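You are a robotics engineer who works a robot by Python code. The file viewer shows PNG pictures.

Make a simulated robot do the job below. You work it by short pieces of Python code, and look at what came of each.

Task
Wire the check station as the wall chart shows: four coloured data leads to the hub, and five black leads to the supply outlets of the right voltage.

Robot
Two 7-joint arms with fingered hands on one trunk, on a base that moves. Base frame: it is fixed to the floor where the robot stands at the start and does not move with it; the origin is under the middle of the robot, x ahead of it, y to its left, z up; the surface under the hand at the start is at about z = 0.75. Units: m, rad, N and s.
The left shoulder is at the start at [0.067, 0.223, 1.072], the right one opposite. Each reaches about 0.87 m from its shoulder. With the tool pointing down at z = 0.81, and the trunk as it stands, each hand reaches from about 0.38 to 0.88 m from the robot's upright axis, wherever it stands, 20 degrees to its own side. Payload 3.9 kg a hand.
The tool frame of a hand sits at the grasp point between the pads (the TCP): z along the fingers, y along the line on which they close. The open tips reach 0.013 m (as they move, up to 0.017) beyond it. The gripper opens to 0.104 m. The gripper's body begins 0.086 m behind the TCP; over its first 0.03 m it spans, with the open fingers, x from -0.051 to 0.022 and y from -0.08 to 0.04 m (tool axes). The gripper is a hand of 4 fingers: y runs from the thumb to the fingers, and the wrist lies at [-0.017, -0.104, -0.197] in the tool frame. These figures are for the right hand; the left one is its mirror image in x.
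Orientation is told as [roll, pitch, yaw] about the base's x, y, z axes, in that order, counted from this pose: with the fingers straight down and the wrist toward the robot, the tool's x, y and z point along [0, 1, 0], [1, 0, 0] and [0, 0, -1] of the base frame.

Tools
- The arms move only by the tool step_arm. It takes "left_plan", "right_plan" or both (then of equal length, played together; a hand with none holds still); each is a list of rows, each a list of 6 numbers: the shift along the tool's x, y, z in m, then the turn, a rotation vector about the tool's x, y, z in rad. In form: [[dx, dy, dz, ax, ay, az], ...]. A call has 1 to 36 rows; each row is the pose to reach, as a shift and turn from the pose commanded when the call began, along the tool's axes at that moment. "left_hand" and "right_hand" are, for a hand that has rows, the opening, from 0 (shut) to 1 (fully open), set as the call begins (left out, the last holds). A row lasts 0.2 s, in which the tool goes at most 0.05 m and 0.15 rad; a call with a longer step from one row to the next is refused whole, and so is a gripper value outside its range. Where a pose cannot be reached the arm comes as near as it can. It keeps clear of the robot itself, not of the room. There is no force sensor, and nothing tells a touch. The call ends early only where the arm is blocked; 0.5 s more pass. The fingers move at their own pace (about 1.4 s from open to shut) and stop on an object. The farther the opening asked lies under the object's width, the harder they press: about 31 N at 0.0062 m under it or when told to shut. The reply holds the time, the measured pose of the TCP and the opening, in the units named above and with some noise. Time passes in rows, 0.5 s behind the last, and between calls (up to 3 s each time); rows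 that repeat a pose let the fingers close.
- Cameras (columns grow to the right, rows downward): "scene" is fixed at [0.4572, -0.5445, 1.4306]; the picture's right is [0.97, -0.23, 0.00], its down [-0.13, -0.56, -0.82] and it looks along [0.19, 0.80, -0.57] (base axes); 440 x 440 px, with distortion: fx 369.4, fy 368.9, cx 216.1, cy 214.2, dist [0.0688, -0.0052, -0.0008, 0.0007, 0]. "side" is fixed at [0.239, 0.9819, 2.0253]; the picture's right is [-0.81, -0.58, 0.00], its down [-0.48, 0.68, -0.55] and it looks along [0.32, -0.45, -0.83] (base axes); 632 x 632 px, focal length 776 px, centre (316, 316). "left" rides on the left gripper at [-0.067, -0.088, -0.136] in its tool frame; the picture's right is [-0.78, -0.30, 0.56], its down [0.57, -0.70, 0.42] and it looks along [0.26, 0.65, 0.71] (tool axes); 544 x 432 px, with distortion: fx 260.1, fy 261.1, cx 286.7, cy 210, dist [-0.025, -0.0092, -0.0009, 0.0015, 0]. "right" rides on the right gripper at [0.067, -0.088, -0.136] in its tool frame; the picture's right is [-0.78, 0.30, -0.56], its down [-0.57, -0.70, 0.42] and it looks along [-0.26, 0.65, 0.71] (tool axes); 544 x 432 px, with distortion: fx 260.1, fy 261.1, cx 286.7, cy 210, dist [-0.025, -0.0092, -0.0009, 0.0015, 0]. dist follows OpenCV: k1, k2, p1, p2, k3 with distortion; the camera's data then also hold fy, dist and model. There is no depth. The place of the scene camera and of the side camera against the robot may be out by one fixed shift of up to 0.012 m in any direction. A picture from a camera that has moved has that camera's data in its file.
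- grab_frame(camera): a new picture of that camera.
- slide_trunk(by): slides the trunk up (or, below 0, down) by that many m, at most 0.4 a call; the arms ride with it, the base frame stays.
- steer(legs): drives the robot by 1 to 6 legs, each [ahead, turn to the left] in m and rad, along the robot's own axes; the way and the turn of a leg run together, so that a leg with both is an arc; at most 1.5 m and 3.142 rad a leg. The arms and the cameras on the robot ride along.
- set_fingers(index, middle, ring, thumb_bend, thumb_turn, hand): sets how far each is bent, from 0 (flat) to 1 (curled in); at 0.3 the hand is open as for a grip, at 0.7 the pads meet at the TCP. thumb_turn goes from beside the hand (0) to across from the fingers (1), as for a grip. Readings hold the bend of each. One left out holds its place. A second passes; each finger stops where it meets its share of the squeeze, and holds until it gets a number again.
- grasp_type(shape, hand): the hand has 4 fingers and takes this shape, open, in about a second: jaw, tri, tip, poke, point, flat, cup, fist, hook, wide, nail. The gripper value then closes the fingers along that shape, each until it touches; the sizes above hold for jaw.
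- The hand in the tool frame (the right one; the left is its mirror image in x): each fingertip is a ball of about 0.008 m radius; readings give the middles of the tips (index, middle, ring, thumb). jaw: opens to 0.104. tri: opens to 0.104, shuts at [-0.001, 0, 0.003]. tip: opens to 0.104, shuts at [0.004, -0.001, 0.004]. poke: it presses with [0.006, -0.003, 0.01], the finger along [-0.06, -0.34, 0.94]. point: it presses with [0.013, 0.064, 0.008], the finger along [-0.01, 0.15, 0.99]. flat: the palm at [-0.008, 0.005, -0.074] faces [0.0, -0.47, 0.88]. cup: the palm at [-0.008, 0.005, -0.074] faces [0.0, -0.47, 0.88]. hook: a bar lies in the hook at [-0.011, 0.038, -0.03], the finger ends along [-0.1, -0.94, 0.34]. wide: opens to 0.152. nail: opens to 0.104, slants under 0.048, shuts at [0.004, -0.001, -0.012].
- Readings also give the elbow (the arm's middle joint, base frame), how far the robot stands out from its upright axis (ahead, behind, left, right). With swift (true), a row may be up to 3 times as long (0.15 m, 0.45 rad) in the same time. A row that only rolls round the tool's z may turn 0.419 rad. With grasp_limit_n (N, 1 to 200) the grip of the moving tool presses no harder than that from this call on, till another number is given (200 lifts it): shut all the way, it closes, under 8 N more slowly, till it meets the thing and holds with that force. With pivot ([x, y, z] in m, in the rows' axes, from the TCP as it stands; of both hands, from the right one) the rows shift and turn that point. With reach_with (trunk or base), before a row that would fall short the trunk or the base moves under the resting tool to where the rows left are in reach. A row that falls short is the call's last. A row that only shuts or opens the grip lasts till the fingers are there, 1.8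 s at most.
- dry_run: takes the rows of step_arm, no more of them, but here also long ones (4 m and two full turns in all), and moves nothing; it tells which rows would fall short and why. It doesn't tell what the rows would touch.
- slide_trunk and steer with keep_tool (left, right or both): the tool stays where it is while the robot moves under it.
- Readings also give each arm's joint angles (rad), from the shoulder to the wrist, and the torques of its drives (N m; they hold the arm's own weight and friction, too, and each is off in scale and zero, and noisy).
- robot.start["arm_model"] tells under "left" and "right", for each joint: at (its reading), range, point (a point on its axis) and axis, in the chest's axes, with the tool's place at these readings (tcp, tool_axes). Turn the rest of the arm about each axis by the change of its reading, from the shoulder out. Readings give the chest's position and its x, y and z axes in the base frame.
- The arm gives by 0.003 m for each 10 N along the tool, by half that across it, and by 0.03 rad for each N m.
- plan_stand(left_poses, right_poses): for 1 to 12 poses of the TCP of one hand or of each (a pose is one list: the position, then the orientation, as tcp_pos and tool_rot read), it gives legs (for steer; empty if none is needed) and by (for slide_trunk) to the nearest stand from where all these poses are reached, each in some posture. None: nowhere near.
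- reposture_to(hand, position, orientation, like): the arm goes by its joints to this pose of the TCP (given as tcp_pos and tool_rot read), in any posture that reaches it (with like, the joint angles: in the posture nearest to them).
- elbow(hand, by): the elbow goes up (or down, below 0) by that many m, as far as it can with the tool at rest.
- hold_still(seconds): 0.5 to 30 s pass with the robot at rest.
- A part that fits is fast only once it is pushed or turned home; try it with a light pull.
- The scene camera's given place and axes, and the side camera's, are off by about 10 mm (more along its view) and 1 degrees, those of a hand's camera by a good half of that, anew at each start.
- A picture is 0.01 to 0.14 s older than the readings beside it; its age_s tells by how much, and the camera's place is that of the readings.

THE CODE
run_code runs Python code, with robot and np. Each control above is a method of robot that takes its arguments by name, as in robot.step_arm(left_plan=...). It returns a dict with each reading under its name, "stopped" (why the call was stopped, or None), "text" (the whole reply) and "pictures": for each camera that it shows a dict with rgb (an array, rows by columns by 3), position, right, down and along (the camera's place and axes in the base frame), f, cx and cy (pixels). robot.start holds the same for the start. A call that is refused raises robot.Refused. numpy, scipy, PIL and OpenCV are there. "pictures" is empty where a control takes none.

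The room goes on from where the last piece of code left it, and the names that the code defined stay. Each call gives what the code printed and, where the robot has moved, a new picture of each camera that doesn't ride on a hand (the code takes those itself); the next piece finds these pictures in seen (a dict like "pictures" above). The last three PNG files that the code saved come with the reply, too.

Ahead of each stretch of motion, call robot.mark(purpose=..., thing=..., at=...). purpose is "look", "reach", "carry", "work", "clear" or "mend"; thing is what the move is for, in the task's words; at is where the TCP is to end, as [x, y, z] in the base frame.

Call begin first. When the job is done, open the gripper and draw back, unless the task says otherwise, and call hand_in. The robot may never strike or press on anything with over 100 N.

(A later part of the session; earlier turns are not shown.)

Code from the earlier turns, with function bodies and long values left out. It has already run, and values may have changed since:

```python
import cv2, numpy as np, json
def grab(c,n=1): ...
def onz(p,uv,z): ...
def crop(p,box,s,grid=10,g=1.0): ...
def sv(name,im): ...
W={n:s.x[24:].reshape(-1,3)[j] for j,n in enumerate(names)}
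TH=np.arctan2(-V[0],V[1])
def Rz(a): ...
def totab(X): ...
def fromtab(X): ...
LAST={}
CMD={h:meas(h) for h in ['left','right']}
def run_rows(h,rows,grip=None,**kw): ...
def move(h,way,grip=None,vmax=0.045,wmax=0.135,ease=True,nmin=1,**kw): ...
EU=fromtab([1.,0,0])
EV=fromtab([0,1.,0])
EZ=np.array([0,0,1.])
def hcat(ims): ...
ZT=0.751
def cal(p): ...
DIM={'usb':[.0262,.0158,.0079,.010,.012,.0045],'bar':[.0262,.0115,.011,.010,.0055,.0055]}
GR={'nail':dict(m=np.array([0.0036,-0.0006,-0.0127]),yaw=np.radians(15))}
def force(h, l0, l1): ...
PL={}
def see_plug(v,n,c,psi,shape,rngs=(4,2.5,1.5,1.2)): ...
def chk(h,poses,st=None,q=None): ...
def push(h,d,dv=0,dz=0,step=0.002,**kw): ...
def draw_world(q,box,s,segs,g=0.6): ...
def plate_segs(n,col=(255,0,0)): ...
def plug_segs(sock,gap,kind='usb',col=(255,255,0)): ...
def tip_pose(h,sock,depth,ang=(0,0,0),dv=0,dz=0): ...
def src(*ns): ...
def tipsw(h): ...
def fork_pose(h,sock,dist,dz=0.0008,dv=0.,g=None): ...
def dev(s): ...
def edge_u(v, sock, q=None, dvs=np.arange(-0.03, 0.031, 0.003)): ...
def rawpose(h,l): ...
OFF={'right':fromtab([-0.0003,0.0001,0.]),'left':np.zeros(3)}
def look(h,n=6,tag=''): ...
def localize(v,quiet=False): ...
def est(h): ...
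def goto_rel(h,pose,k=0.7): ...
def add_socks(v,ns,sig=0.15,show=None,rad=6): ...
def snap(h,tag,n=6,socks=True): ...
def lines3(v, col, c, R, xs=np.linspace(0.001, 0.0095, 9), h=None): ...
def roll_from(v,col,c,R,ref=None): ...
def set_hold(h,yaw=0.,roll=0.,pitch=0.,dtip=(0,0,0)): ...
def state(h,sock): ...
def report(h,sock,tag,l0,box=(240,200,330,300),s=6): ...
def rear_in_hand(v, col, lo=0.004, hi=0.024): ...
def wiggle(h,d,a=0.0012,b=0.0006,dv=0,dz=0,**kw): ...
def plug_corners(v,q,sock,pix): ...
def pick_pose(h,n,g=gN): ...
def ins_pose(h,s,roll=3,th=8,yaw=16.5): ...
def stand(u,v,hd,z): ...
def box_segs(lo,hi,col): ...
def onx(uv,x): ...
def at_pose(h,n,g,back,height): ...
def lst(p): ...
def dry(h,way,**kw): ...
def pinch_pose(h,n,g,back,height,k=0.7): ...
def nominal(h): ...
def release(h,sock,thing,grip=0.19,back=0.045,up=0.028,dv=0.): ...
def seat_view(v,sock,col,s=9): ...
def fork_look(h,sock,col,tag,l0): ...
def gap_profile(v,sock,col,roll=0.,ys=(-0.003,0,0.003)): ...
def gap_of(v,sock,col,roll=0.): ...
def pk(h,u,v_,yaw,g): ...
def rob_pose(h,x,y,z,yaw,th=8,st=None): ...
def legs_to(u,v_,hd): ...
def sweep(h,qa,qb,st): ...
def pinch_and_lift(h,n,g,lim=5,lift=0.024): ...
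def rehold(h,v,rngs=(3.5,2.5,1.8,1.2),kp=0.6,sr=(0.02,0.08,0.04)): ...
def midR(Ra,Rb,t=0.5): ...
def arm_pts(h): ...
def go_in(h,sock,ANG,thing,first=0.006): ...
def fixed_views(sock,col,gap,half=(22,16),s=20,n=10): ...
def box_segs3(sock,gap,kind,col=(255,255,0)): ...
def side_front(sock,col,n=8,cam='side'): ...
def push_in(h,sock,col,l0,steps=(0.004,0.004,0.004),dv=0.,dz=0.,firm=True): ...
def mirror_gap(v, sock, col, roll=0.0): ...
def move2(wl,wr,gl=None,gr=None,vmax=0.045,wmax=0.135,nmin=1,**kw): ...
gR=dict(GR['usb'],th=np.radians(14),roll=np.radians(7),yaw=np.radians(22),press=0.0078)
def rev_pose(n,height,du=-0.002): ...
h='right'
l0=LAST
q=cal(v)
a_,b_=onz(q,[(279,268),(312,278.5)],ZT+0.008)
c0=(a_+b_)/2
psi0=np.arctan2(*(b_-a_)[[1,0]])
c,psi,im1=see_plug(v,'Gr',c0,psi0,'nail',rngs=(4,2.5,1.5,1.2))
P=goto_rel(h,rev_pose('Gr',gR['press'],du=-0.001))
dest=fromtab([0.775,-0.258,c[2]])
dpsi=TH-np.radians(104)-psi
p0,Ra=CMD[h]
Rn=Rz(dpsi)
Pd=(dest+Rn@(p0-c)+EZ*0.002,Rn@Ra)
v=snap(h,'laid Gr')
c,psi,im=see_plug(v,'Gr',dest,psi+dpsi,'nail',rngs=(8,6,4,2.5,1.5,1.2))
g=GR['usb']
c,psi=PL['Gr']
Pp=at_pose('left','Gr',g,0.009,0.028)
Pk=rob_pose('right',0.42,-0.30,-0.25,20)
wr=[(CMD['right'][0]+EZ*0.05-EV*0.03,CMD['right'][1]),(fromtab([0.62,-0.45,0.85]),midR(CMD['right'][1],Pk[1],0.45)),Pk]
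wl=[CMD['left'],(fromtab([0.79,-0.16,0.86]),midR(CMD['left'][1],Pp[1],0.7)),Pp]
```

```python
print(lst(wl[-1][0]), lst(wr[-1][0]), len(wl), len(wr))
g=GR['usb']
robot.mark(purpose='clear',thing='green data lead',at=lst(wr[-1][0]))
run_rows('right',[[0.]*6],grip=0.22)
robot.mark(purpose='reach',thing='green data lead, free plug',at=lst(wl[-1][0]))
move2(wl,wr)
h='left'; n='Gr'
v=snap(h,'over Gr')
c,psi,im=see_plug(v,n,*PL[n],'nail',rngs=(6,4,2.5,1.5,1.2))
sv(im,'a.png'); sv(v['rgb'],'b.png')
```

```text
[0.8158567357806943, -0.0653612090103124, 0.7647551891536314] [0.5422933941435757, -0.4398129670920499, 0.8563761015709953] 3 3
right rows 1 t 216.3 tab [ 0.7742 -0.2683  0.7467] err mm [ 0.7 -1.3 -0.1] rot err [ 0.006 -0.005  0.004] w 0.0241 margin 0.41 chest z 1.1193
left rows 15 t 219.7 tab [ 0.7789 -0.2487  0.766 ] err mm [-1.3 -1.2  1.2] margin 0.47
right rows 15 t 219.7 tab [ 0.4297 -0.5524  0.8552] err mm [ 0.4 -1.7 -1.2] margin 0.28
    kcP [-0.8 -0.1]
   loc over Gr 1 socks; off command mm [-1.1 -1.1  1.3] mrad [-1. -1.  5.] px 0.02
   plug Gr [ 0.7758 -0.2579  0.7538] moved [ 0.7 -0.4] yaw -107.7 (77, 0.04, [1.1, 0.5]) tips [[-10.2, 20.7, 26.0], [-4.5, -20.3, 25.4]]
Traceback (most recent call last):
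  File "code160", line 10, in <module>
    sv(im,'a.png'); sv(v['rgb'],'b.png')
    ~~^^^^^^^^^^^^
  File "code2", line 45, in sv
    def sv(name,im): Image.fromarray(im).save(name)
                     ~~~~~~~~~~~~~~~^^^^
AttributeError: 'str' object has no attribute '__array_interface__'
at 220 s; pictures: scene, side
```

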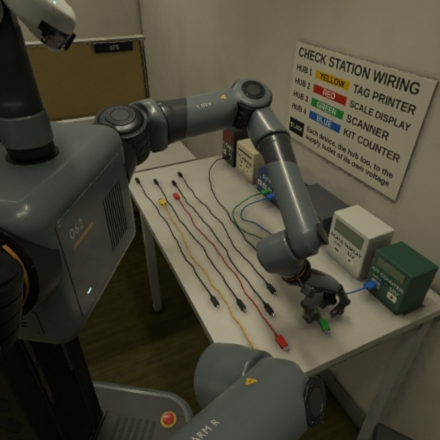

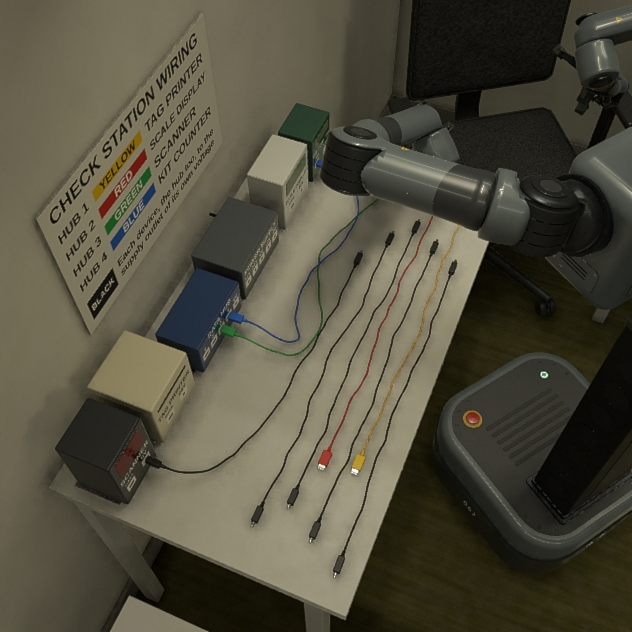

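```python
sv('a.png',im); sv('b.png',v['rgb'])
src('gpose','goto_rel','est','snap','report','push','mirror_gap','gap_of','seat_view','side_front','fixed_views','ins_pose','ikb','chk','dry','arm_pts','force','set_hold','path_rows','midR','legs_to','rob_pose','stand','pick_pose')
```

```text
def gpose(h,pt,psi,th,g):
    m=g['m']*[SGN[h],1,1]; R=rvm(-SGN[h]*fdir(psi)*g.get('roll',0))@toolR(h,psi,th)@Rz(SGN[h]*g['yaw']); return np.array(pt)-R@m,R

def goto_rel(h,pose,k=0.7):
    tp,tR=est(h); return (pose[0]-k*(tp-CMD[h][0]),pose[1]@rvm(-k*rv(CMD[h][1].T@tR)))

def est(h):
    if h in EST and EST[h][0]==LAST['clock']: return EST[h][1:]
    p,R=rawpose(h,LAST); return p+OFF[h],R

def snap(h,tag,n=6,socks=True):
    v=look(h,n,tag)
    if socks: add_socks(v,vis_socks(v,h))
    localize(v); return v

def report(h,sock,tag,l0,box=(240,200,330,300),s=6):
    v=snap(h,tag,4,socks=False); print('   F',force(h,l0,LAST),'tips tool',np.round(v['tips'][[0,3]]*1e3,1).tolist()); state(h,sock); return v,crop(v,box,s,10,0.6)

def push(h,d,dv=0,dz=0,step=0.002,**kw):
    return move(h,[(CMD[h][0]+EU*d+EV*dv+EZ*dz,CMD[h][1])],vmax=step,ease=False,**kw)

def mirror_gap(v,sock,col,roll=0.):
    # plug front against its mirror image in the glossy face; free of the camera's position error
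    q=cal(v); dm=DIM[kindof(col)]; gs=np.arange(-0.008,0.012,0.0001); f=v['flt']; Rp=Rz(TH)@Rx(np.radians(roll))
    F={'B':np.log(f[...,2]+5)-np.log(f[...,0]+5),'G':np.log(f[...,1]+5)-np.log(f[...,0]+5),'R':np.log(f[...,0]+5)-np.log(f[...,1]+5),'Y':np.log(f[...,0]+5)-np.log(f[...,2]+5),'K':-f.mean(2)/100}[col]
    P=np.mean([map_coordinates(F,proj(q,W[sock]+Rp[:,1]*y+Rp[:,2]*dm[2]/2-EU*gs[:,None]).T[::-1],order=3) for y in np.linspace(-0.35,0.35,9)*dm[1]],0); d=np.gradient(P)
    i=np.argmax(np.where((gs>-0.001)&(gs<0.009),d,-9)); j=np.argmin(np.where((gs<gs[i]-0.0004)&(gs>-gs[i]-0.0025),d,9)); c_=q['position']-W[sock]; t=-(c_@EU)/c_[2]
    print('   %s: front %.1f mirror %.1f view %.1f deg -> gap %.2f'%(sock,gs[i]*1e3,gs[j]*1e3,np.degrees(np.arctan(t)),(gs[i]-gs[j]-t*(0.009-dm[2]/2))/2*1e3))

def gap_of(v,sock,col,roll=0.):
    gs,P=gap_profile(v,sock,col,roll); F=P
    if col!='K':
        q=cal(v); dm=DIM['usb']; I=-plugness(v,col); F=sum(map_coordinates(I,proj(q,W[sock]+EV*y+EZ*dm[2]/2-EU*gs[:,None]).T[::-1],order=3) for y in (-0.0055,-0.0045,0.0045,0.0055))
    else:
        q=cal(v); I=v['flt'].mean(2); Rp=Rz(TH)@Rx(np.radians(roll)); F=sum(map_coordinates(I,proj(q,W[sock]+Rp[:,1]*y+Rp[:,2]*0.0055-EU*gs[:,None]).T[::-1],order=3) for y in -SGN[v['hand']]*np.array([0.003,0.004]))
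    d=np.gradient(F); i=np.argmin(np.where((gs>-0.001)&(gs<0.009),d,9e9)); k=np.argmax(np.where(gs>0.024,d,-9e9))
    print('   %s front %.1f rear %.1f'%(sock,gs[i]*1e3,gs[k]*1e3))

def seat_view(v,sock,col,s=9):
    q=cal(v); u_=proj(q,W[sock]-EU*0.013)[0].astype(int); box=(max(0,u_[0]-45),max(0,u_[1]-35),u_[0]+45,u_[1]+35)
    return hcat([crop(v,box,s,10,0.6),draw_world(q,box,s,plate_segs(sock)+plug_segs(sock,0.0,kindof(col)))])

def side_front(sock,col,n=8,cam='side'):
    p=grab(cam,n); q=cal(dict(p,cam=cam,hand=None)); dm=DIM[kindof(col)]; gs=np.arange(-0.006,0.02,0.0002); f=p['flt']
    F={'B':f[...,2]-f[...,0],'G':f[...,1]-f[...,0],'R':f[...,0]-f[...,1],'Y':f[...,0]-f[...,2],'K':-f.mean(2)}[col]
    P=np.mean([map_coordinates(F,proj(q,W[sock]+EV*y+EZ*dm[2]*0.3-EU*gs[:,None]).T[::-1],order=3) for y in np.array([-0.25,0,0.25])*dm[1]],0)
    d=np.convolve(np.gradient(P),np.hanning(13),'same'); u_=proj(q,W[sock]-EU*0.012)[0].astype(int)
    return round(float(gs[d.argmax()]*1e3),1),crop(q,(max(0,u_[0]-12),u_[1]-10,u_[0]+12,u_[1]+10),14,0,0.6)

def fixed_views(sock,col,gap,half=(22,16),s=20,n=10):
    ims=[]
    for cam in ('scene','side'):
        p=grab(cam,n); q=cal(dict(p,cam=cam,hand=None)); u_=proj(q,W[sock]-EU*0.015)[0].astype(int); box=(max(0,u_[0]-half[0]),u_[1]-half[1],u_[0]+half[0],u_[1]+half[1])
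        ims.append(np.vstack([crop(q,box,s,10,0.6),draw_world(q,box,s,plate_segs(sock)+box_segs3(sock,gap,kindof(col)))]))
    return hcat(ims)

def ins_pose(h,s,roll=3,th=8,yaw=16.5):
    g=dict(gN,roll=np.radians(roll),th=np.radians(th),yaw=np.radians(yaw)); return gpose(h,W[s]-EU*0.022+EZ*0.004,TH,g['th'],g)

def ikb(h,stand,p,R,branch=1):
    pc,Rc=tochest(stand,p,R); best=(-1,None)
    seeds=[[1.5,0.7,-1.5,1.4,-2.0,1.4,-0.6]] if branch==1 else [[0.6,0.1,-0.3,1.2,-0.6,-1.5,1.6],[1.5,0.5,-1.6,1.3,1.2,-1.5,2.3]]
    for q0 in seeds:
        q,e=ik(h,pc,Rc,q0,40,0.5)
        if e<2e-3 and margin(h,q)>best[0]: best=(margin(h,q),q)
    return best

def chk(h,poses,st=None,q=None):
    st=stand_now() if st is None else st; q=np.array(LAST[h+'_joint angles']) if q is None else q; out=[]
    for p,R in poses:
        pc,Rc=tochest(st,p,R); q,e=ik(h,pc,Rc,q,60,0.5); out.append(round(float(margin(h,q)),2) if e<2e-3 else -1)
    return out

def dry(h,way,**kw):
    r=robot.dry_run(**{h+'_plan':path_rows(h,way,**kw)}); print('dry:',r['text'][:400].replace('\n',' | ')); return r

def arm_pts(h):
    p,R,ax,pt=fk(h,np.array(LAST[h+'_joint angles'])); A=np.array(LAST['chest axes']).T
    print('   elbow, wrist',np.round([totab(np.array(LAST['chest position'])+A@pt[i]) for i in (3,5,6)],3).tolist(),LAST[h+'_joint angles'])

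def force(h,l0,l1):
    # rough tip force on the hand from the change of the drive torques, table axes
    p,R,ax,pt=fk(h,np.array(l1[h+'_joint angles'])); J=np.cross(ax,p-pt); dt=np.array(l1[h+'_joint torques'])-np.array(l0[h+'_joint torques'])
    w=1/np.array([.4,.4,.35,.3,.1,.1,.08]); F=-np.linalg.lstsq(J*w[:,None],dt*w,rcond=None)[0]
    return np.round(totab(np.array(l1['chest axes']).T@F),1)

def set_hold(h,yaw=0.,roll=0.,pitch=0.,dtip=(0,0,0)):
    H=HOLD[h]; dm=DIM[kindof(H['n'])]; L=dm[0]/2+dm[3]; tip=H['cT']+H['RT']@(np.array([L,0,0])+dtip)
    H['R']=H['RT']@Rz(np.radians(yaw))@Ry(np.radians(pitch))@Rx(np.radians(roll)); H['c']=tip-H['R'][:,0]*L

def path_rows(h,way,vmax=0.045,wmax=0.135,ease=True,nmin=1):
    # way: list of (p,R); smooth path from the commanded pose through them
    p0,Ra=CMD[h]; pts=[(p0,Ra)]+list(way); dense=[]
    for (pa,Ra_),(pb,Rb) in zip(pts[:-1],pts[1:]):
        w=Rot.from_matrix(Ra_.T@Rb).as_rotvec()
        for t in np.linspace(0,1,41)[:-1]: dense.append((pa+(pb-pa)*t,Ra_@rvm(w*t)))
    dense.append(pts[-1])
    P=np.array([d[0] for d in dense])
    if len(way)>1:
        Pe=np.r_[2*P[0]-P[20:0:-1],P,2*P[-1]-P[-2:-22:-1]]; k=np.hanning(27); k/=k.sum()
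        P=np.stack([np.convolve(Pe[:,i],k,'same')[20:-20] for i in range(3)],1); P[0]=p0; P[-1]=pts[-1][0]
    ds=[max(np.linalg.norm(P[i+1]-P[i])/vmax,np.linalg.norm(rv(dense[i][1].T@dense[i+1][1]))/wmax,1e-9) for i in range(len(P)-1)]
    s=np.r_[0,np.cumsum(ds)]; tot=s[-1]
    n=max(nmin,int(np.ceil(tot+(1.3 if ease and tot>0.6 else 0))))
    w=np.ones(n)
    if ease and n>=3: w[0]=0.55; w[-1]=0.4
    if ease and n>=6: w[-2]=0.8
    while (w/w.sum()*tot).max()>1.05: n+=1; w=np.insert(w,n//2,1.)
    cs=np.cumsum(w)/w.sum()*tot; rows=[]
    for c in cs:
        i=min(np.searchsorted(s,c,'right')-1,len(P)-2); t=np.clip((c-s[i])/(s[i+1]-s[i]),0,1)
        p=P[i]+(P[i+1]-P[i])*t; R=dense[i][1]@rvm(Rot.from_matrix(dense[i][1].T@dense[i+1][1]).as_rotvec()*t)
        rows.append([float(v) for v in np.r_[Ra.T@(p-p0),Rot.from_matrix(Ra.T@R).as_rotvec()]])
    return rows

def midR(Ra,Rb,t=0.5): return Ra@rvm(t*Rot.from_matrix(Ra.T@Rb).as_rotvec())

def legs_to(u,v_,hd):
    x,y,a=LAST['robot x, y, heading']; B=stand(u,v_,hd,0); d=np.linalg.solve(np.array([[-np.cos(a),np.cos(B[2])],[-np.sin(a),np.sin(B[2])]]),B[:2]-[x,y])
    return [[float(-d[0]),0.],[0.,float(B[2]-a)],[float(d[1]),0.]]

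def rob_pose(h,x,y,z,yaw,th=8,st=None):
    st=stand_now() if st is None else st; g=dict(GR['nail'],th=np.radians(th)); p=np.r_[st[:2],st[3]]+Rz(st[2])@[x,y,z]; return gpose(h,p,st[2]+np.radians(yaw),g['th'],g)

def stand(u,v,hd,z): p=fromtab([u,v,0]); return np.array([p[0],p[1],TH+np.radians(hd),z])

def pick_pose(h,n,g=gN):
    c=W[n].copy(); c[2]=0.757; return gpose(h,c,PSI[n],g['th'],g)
at 220 s; pictures: a.png, b.png
```

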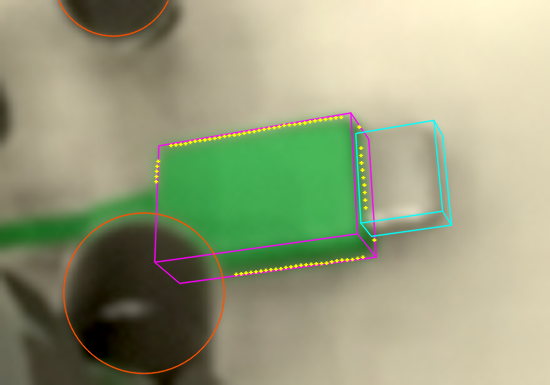

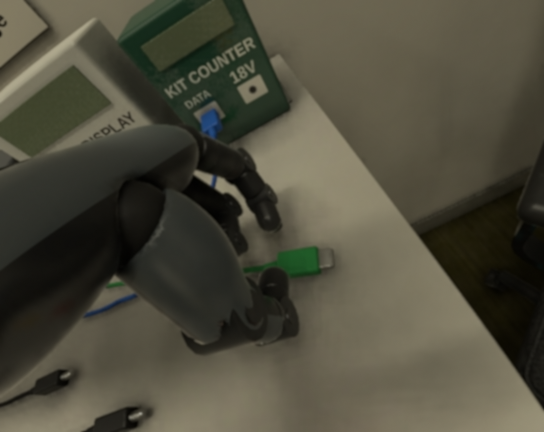

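```python
robot.mark(purpose='reach',thing='green data lead, free plug',at=lst(pinch_pose(h,n,g,0.0088,g['press'])[0]))
move(h,[pinch_pose(h,n,g,0.0088,g['press'])],vmax=0.008)
im=pinch_and_lift(h,n,g); sv('a.png',im)
sock='scD'; ANG=(0,0,0)
Pe=tip_pose(h,sock,-0.05,ANG,dz=0.002)
print(np.round(totab(Pe[0]),3), chk(h,[Pe,tip_pose(h,sock,0.014,ANG)]))
```

```text
left rows 5 t 221.2 tab [ 0.781  -0.2488  0.745 ] err mm [-1.1 -1.2  2.9] rot err [-0.002 -0.001  0.002] w 0.0252 margin 0.43 chest z 1.1197
left rows 1 t 221.9 tab [ 0.7808 -0.2492  0.7452] err mm [-1.2 -1.6  3.1] rot err [-0.002  0.001  0.002] w 0.0154 margin 0.43 chest z 1.1196
    sdD(x) [ 0.1 -5.6] | sdP(x) [-0.5  6. ] | kcP [-0.5  0.8]
   loc pinch Gr 1 socks; off command mm [-1.2 -1.4  3.5] mrad [-2.  0.  3.] px 0.08
   plug Gr [ 0.7767 -0.258   0.7538] moved [ 0.8 -0.1] yaw -109.9 (59, 0.05, [1.0, 0.4]) tips [[-8.7, 14.0, 5.2], [-6.2, -17.1, 6.6]]
pinch Gr shift mm [-0.01  0.07  0.02] rot deg [0.  1.2 0.3] dim [0.3 0. ] [(59, 0.06)] tip moved [-0.08  0.24 -0.64]
left rows 4 t 223.0 tab [ 0.7819 -0.2486  0.7659] err mm [-0.2 -1.  -0.2] rot err [ 0.    -0.002  0.004] w 0.013 margin 0.47 chest z 1.1203
    kcP [-1.1  1. ]
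   loc lift Gr 1 socks; off command mm [-0.1 -1.1  1. ] mrad [-0. -3.  5.] px 0.07
lift Gr shift mm [ 0.06 -0.35 -0.06] rot deg [-0.1  2.4  0.3] dim [-0.1 -0.1] [(60, 0.09)] tip moved [-0.1  -0.19 -1.41]
   in hand: pinch moved [ 0.02 -0.44 -0.04] tip turned [ 0.   -0.26 -0.21] fit rpy [-0.1  1.2 -0. ]
   tips [[-8.0, 12.0, -12.2], [-1.3, -18.4, -14.8]] [[-8.0, 12.0, -12.2], [-0.7, -17.7, -13.8]]
[0.857 0.57  0.784] [0.65, 0.58]
at 223 s; pictures: scene, side, a.png
```

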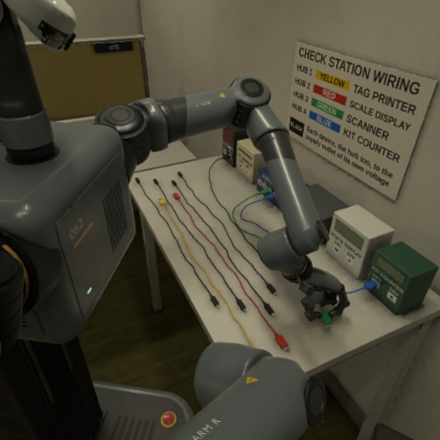

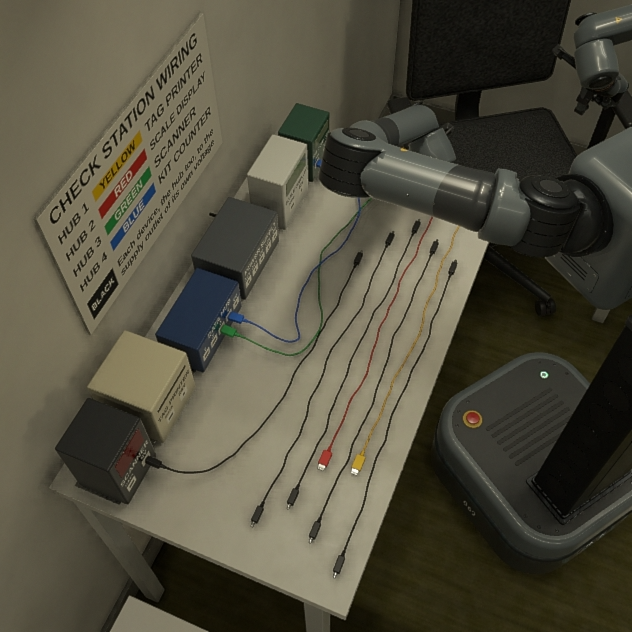

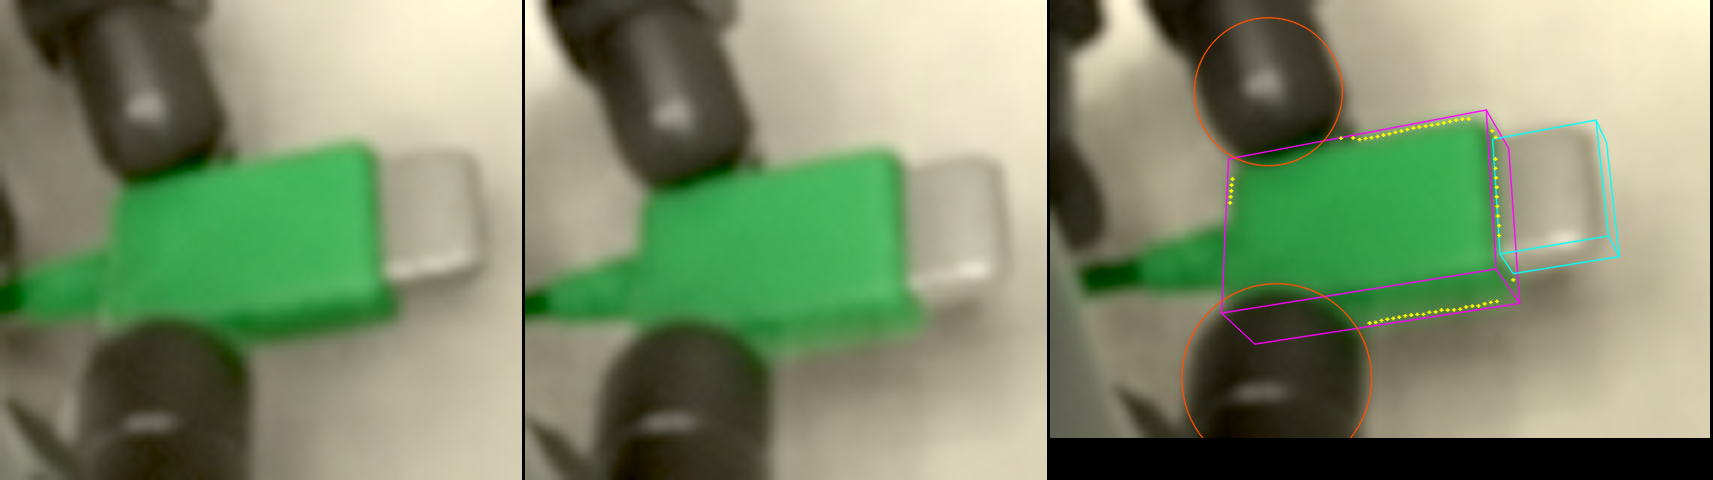

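```python
p0,Ra=CMD[h]; Re=Pe[1]
way1=[(fromtab([0.765,-0.20,0.85]),midR(Ra,Re,0.12)),(fromtab([0.755,-0.03,0.90]),midR(Ra,Re,0.4)),(fromtab([0.77,0.20,0.90]),midR(Ra,Re,0.75))]
way2=[(fromtab([0.795,0.42,0.87]),midR(Ra,Re,0.95)),(fromtab([0.82,0.56,0.82]),Re),Pe]
print(chk(h,way1+way2)); dry(h,way1)
robot.mark(purpose='carry',thing='green data lead to the scanner DATA socket',at=lst(Pe[0]))
move(h,way1,grip=0,grasp_limit_n=14,vmax=0.04)
v=snap(h,'mid Gr'); sv('a.png',v['rgb'])
```

```text
[0.35, 0.03, 0.1, 0.13, 0.45, 0.66]
dry: every row is in reach | left fingertips at the last pose, as now bent (base frame): [[0.709, 0.38, 0.912], [0.682, 0.364, 0.947], [0.662, 0.36, 0.95], [0.702, 0.35, 0.912]]
left rows 14 t 226.9 tab [0.7669 0.1987 0.8989] err mm [-3.1 -1.3 -1.1] rot err [-0.006  0.001 -0.   ] w 0.0111 margin 0.1 chest z 1.122
    prP [ 0.8 -0.7] | h1 [ 1.  -1.2] | h2 [ 1.1 -1.2] | hP [ 1.8 -1.5]
   loc mid Gr 4 socks; off command mm [-2.   0.2 -1.4] mrad [-4.  1. -2.] px 0.23
at 227 s; pictures: scene, side, a.png
```

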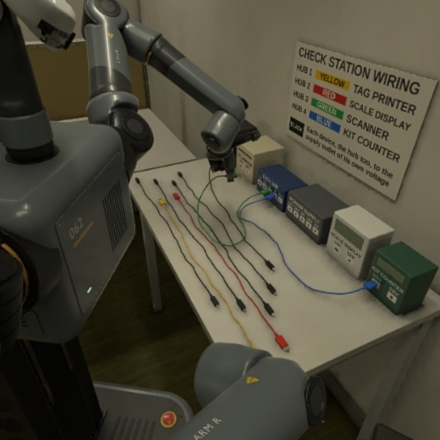

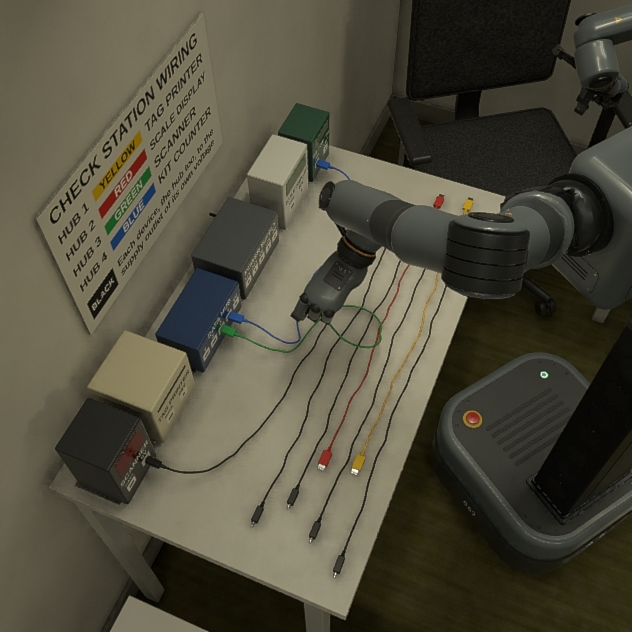

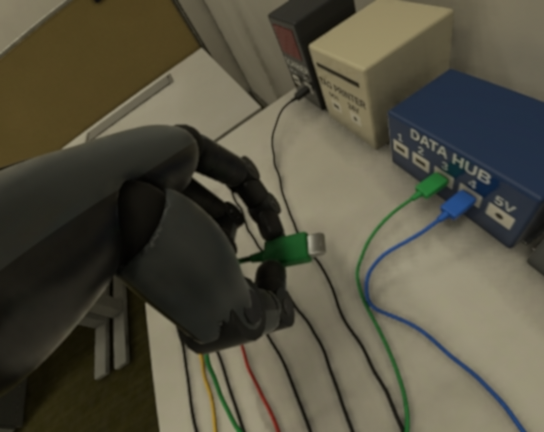

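```python
way2=[(fromtab([0.815,0.40,0.895]),midR(Ra,Re,0.92)),(fromtab([0.835,0.575,0.85]),Re),Pe]
print(chk(h,way2))
move(h,way2,vmax=0.04)
v=snap(h,'before '+sock); im=rehold(h,v); state(h,sock); sv('a.png',v['rgb']); sv('b.png',im)
```

```text
[0.1, 0.44, 0.66]
left rows 13 t 230.1 tab [0.8558 0.5702 0.7816] err mm [-1.4 -0.1 -2.1] rot err [-0.006 -0.006  0.003] w 0.0103 margin 0.56 chest z 1.1219
    scD(x) [-1.5 -2.1]
   loc before scD 0 socks; off command mm [-1.   0.  -1.9] mrad [-5. -7.  2.] px 
before scD shift mm [ 0.44 -0.46 -0.1 ] rot deg [-0.  -2.   2.6] dim [-0.2 -0.2] [(58, 0.05)] tip moved [0.49 1.02 1.05]
   in hand: pinch moved [ 0.67 -1.01 -0.09] tip turned [0.   1.33 1.09] fit rpy [-0.1 -2.8  1.9]
   tip depth -50.4 lat 1.18 up 1.62 rpy [-0.3 -2.7  3. ]
at 230 s; pictures: scene, side, a.png, b.png
```

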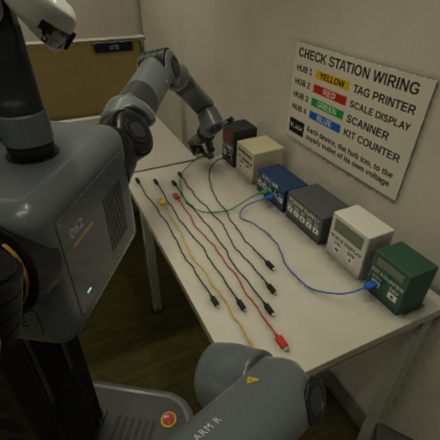

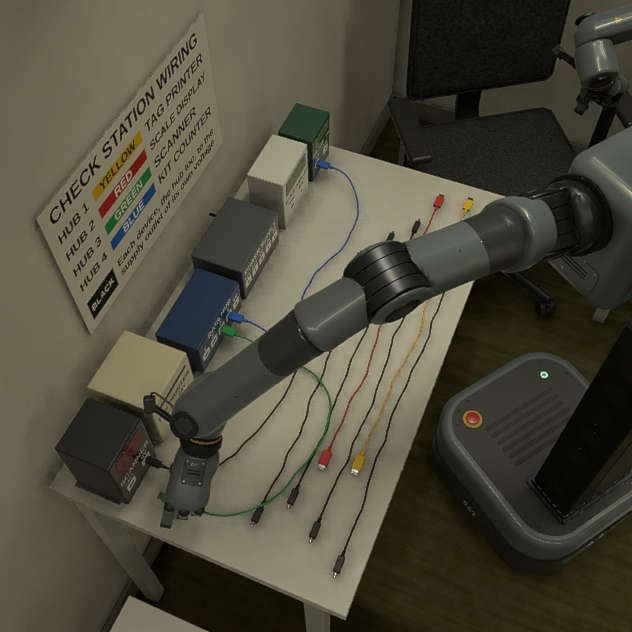

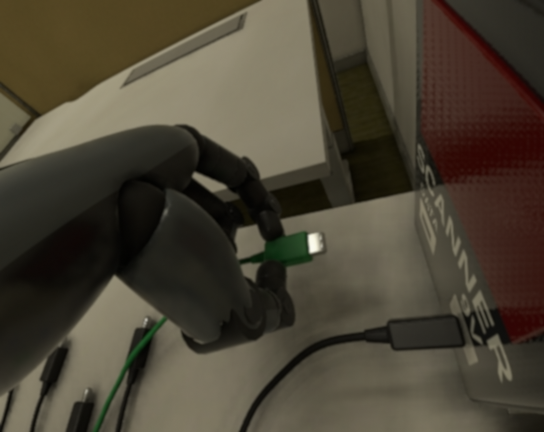

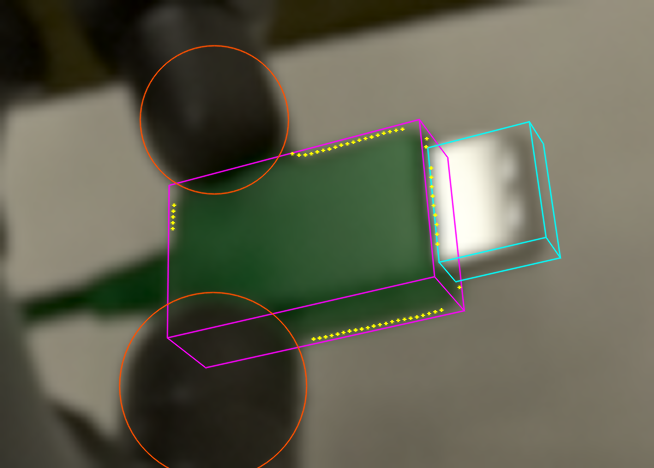

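```python
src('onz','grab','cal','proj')
ps=grab('side',6); qs=cal(dict(ps,cam='side',hand=None)); pc_=grab('scene',6); qc=cal(dict(pc_,cam='scene',hand=None))
for px in [(205,514),(240,511),(270,502),(300,478),(322,445),(331,412),(322,383),(303,367)]:
    print(px,np.round(totab(onz(qs,px,0.752)),3))
for z in (0.70,0.72,0.74,0.76): print(z,np.round(totab(onz(qs,(130,597),z)),3),np.round(totab(onz(qc,(193,162),z)),3))
print('table corners',np.round(totab(onz(qs,(347,614),0.75)),3),np.round(totab(onz(qs,(52,486),0.75)),3))
p0,Ra=CMD[h]
for vv in (0.66,0.70,0.74,0.78):
    for z in (0.85,0.95,1.05):
        print(vv,z,[chk(h,[(fromtab([0.86,vv,z]),Rz(np.radians(a))@Ra)])[0] for a in (0,25,50,75)])
```

```text
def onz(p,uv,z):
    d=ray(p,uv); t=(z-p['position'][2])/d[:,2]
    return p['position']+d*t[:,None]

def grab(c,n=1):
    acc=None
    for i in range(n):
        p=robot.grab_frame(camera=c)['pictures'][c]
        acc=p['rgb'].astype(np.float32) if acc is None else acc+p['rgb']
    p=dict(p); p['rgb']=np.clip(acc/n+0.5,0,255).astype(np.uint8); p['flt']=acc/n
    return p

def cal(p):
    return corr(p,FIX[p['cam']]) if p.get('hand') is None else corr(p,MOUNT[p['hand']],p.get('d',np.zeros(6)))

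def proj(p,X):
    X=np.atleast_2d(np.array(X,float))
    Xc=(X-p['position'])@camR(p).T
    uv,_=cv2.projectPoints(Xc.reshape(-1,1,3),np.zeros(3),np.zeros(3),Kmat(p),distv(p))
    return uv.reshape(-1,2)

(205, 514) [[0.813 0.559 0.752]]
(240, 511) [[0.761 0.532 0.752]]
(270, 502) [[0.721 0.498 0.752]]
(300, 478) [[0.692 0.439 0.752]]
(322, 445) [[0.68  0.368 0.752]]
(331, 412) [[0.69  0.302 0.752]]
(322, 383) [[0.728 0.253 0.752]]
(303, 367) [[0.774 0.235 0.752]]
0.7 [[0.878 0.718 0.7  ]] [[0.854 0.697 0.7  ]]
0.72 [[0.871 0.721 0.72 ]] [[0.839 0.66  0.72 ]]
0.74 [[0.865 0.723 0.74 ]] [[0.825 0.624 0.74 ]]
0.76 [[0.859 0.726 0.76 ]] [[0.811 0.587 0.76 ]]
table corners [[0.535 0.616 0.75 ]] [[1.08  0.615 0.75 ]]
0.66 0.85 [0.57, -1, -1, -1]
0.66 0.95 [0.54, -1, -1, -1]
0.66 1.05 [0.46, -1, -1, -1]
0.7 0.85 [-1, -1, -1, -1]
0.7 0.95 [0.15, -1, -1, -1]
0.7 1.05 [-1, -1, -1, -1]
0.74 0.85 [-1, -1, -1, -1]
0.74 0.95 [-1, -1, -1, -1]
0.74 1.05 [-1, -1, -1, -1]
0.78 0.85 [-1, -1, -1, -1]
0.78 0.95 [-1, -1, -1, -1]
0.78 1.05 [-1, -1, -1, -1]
at 230 s; pictures: none, as the robot has not moved
```

```python
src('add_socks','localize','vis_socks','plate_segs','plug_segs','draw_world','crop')
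q=cal(v); box=(380,190,500,380)
im=hcat([crop(v,box,5,10,0.6),draw_world(q,box,5,plate_segs('scD')+plate_segs('scP')+plug_segs('scP',0.0007,'bar'))]); sv('a.png',im)
print(OFF, DIM)
```

```text
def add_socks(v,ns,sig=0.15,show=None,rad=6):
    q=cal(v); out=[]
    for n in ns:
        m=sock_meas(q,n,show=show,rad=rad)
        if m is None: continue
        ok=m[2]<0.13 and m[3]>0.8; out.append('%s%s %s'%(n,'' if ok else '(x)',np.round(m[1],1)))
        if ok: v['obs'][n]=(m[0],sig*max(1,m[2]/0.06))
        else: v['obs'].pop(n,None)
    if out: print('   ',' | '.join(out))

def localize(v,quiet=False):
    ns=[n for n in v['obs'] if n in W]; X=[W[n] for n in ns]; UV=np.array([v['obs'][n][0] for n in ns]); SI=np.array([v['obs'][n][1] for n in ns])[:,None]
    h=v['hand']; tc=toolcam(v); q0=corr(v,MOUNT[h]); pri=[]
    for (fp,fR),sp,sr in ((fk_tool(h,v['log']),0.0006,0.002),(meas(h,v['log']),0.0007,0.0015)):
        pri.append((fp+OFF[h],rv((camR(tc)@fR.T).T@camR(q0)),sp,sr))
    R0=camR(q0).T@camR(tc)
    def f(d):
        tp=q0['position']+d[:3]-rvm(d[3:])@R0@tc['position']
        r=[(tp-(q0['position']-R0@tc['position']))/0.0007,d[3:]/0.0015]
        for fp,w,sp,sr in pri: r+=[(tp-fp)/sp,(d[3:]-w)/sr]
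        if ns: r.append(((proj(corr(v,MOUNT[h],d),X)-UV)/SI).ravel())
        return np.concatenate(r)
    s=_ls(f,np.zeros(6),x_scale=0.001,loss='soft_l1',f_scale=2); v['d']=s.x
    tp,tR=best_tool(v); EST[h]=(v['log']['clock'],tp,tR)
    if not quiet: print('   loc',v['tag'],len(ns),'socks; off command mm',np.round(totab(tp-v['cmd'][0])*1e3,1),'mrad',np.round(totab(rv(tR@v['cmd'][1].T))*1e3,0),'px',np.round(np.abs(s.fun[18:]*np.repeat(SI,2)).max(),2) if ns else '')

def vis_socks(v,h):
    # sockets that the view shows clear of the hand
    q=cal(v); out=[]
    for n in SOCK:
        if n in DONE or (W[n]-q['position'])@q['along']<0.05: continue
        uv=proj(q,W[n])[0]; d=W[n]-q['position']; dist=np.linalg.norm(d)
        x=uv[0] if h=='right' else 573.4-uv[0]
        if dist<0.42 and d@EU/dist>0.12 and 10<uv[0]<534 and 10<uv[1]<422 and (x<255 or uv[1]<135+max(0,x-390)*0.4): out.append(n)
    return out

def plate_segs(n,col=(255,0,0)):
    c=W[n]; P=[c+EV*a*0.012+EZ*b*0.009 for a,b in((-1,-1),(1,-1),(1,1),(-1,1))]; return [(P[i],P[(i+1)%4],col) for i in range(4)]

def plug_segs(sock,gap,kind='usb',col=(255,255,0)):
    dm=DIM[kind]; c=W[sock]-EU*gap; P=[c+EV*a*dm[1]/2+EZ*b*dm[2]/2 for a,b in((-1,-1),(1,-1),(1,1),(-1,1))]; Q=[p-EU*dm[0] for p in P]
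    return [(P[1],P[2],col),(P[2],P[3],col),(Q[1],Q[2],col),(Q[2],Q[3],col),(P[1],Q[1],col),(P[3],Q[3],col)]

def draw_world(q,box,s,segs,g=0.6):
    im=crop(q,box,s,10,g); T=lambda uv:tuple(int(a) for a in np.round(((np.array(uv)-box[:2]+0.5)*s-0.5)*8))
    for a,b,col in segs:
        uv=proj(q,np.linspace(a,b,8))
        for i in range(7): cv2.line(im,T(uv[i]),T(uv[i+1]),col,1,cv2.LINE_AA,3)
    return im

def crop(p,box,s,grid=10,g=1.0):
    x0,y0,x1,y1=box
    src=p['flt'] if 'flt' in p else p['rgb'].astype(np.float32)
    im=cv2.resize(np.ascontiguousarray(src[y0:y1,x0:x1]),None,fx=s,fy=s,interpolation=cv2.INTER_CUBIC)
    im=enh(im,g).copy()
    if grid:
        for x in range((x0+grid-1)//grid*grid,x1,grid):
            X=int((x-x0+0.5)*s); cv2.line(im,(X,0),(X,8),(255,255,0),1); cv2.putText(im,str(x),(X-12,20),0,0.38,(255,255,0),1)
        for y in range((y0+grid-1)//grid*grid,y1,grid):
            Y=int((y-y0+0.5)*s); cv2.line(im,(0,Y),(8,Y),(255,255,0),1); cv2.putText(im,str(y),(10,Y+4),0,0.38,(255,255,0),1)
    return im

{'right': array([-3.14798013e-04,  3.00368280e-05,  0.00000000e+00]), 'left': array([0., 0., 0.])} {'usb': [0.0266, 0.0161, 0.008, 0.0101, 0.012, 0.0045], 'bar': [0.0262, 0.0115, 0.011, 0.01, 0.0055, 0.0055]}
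at 230 s; pictures: a.png
```

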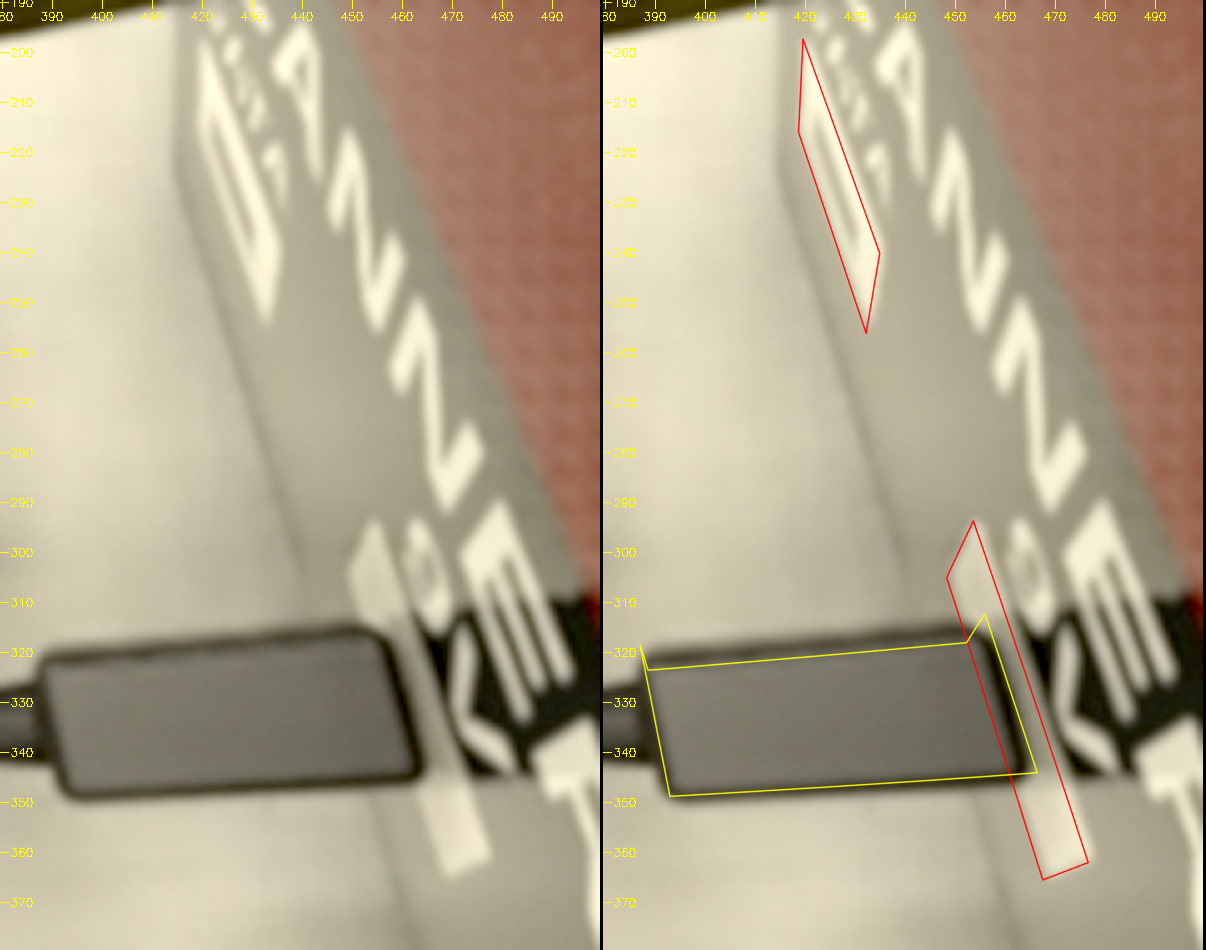

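```python
W[sock]=W[sock]+EV*0.0004
l0,v,v1,im=go_in(h,sock,ANG,'green data lead into the scanner DATA socket',first=0.005); sv('a.png',im); sv('b.png',v1['rgb'])
s_,im2=side_front(sock,'G'); print(s_)
```

```text
left rows 4 t 231.4 tab [0.9017 0.5692 0.7797] err mm [-1.2 -2.1 -3.3] rot err [-0.007 -0.003 -0.002] w 0.0108 margin 0.59 chest z 1.1218
   loc at scD 0 socks; off command mm [-0.3 -1.3 -2.4] mrad [-7. -2. -3.] px 
   tip depth -3.7 lat -1.41 up -1.32 rpy [-0.2  0.1 -0.2]
   elbow, wrist [[0.641, 0.293, 1.156], [0.88, 0.456, 0.971], [0.88, 0.49, 0.928]] [0.634, 1.752, -1.976, 0.75, -1.018, 0.738, -1.459]
left rows 4 t 232.7 tab [0.9103 0.5711 0.7808] err mm [-1.3 -1.1 -3. ] rot err [-0.006 -0.002 -0.002] w 0.0113 margin 0.6 chest z 1.1218
   loc in scD 0 socks; off command mm [-1.1 -0.2 -2.5] mrad [-5. -2. -2.] px 
   F [-2.3  0.6  0.2] tips tool [[-7.8, 11.1, -11.8], [-0.2, -16.0, -12.7]]
   tip depth 4.2 lat 0.51 up -0.67 rpy [-0.1  0.1 -0.2]
-0.8
at 233 s; pictures: scene, side, a.png, b.png
```

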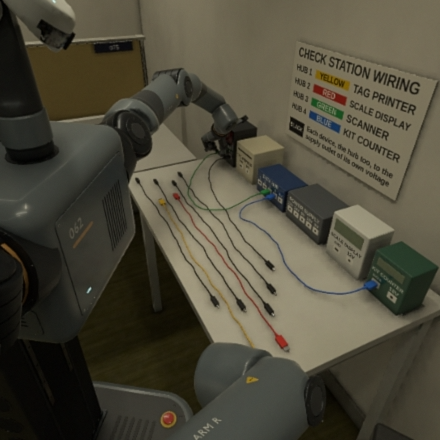

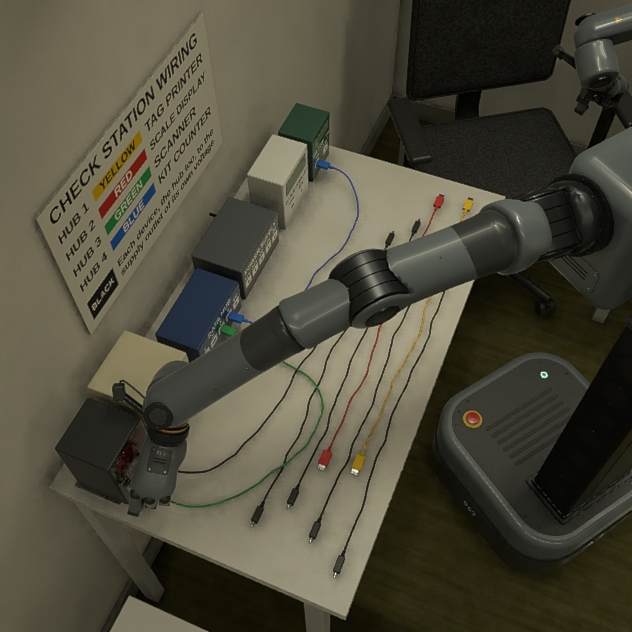

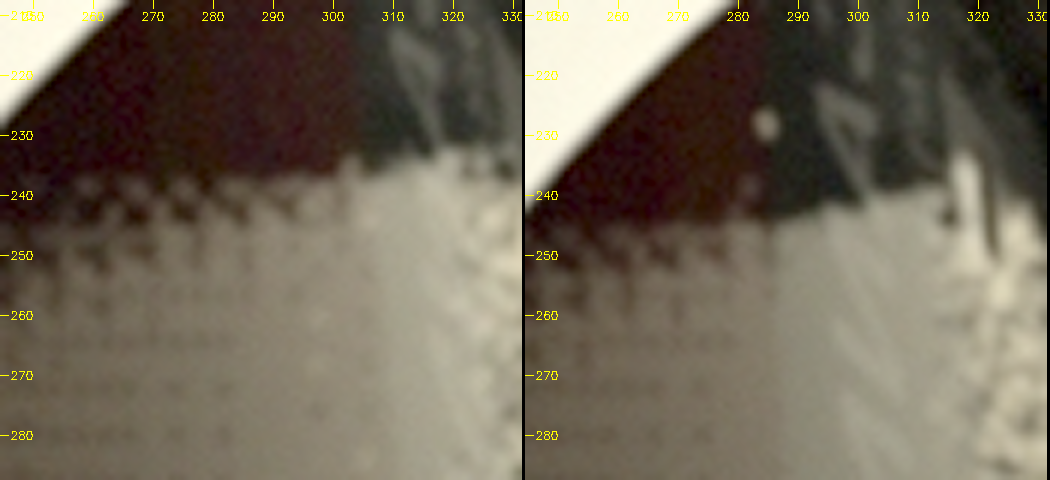

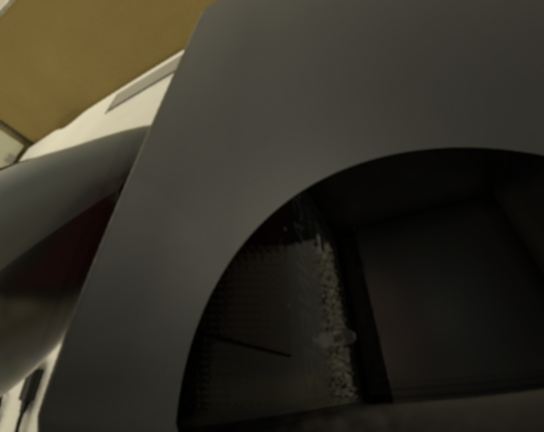

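```python
print('cam',np.round(totab(cal(v1)['position']),4))
for k,d in enumerate((0.004,0.004)):
    push(h,d,dz=0.0004 if k==0 else 0,step=0.002,**(dict(grip=0,grasp_limit_n=30) if k==0 else {}))
    v1,_=report(h,sock,'in '+sock,l0)
```

```text
cam [0.9735 0.5003 0.9145]
left rows 3 t 233.7 tab [0.9122 0.572  0.7805] err mm [-3.4 -0.3 -3.7] rot err [-0.003  0.    -0.001] w 0.0087 margin 0.6 chest z 1.1212
   loc in scD 0 socks; off command mm [-3.2  0.2 -2.4] mrad [-3.  0. -1.] px 
   F [-5.   0.5 -1.1] tips tool [[-7.5, 10.9, -10.1], [0.2, -16.2, -13.1]]
   tip depth 6.1 lat 0.99 up -0.25 rpy [-0.   0.2 -0.2]
left rows 2 t 234.4 tab [0.914  0.5739 0.7816] err mm [-5.6  1.7 -2.6] rot err [-0.003  0.    -0.001] w 0.0083 margin 0.6 chest z 1.1212
   loc in scD 0 socks; off command mm [-5.   1.4 -1.9] mrad [-4.  0. -2.] px 
   F [-7.   1.  -1.1] tips tool [[-7.5, 10.9, -10.1], [2.8, -15.3, -12.8]]
   tip depth 8.3 lat 2.15 up 0.29 rpy [-0.1  0.2 -0.2]
at 234 s; pictures: scene, side
```

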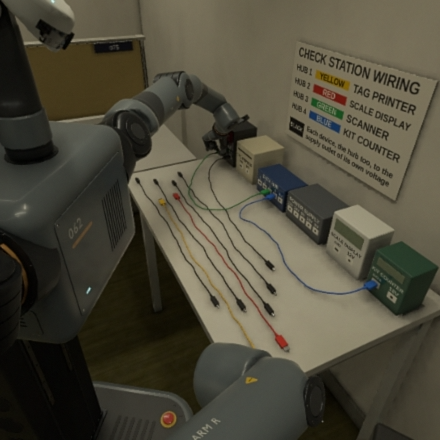

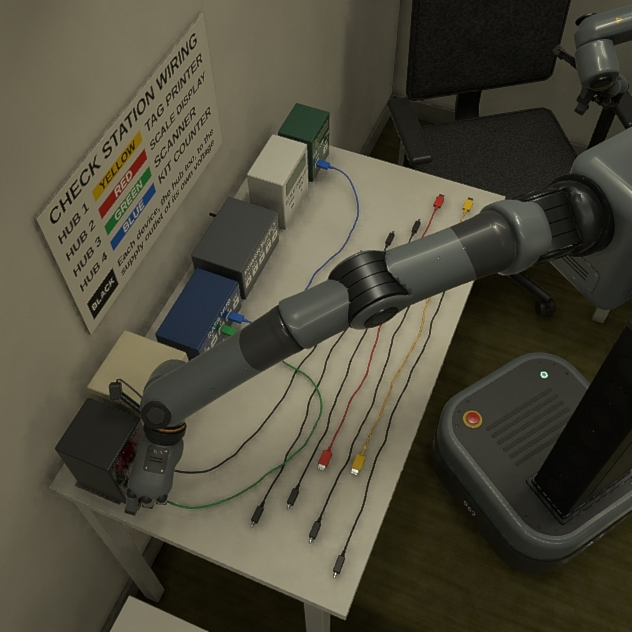

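```python
for d,dv in ((0.004,-0.0018),(0.004,-0.0005)):
    push(h,d,dv=dv,step=0.002)
    v1,_=report(h,sock,'in '+sock,l0)
sv('a.png',fixed_views(sock,'G',0.0007))
```

```text
left rows 3 t 235.4 tab [0.9178 0.5714 0.7815] err mm [-5.8  1.  -2.7] rot err [-0.003  0.    -0.001] w 0.0082 margin 0.59 chest z 1.1212
   loc in scD 0 socks; off command mm [-5.2  0.7 -2.2] mrad [-4.  1. -1.] px 
   F [-6.9  2.6 -1.4] tips tool [[-7.5, 10.9, -10.1], [1.6, -15.4, -13.0]]
   tip depth 12.1 lat -0.38 up -0.10 rpy [-0.   0.3 -0.1]
left rows 3 t 236.2 tab [0.9201 0.571  0.7834] err mm [-7.5  1.1 -0.8] rot err [-0.004  0.003 -0.001] w 0.0077 margin 0.57 chest z 1.1218
   loc in scD 0 socks; off command mm [-7.8  1.3 -1.3] mrad [-4.  4. -1.] px 
   F [-10.8   1.4  -3. ] tips tool [[-7.5, 10.9, -10.1], [1.6, -15.4, -13.0]]
   tip depth 13.5 lat -0.22 up 0.71 rpy [-0.1  0.5 -0.1]
at 236 s; pictures: scene, side, a.png
```

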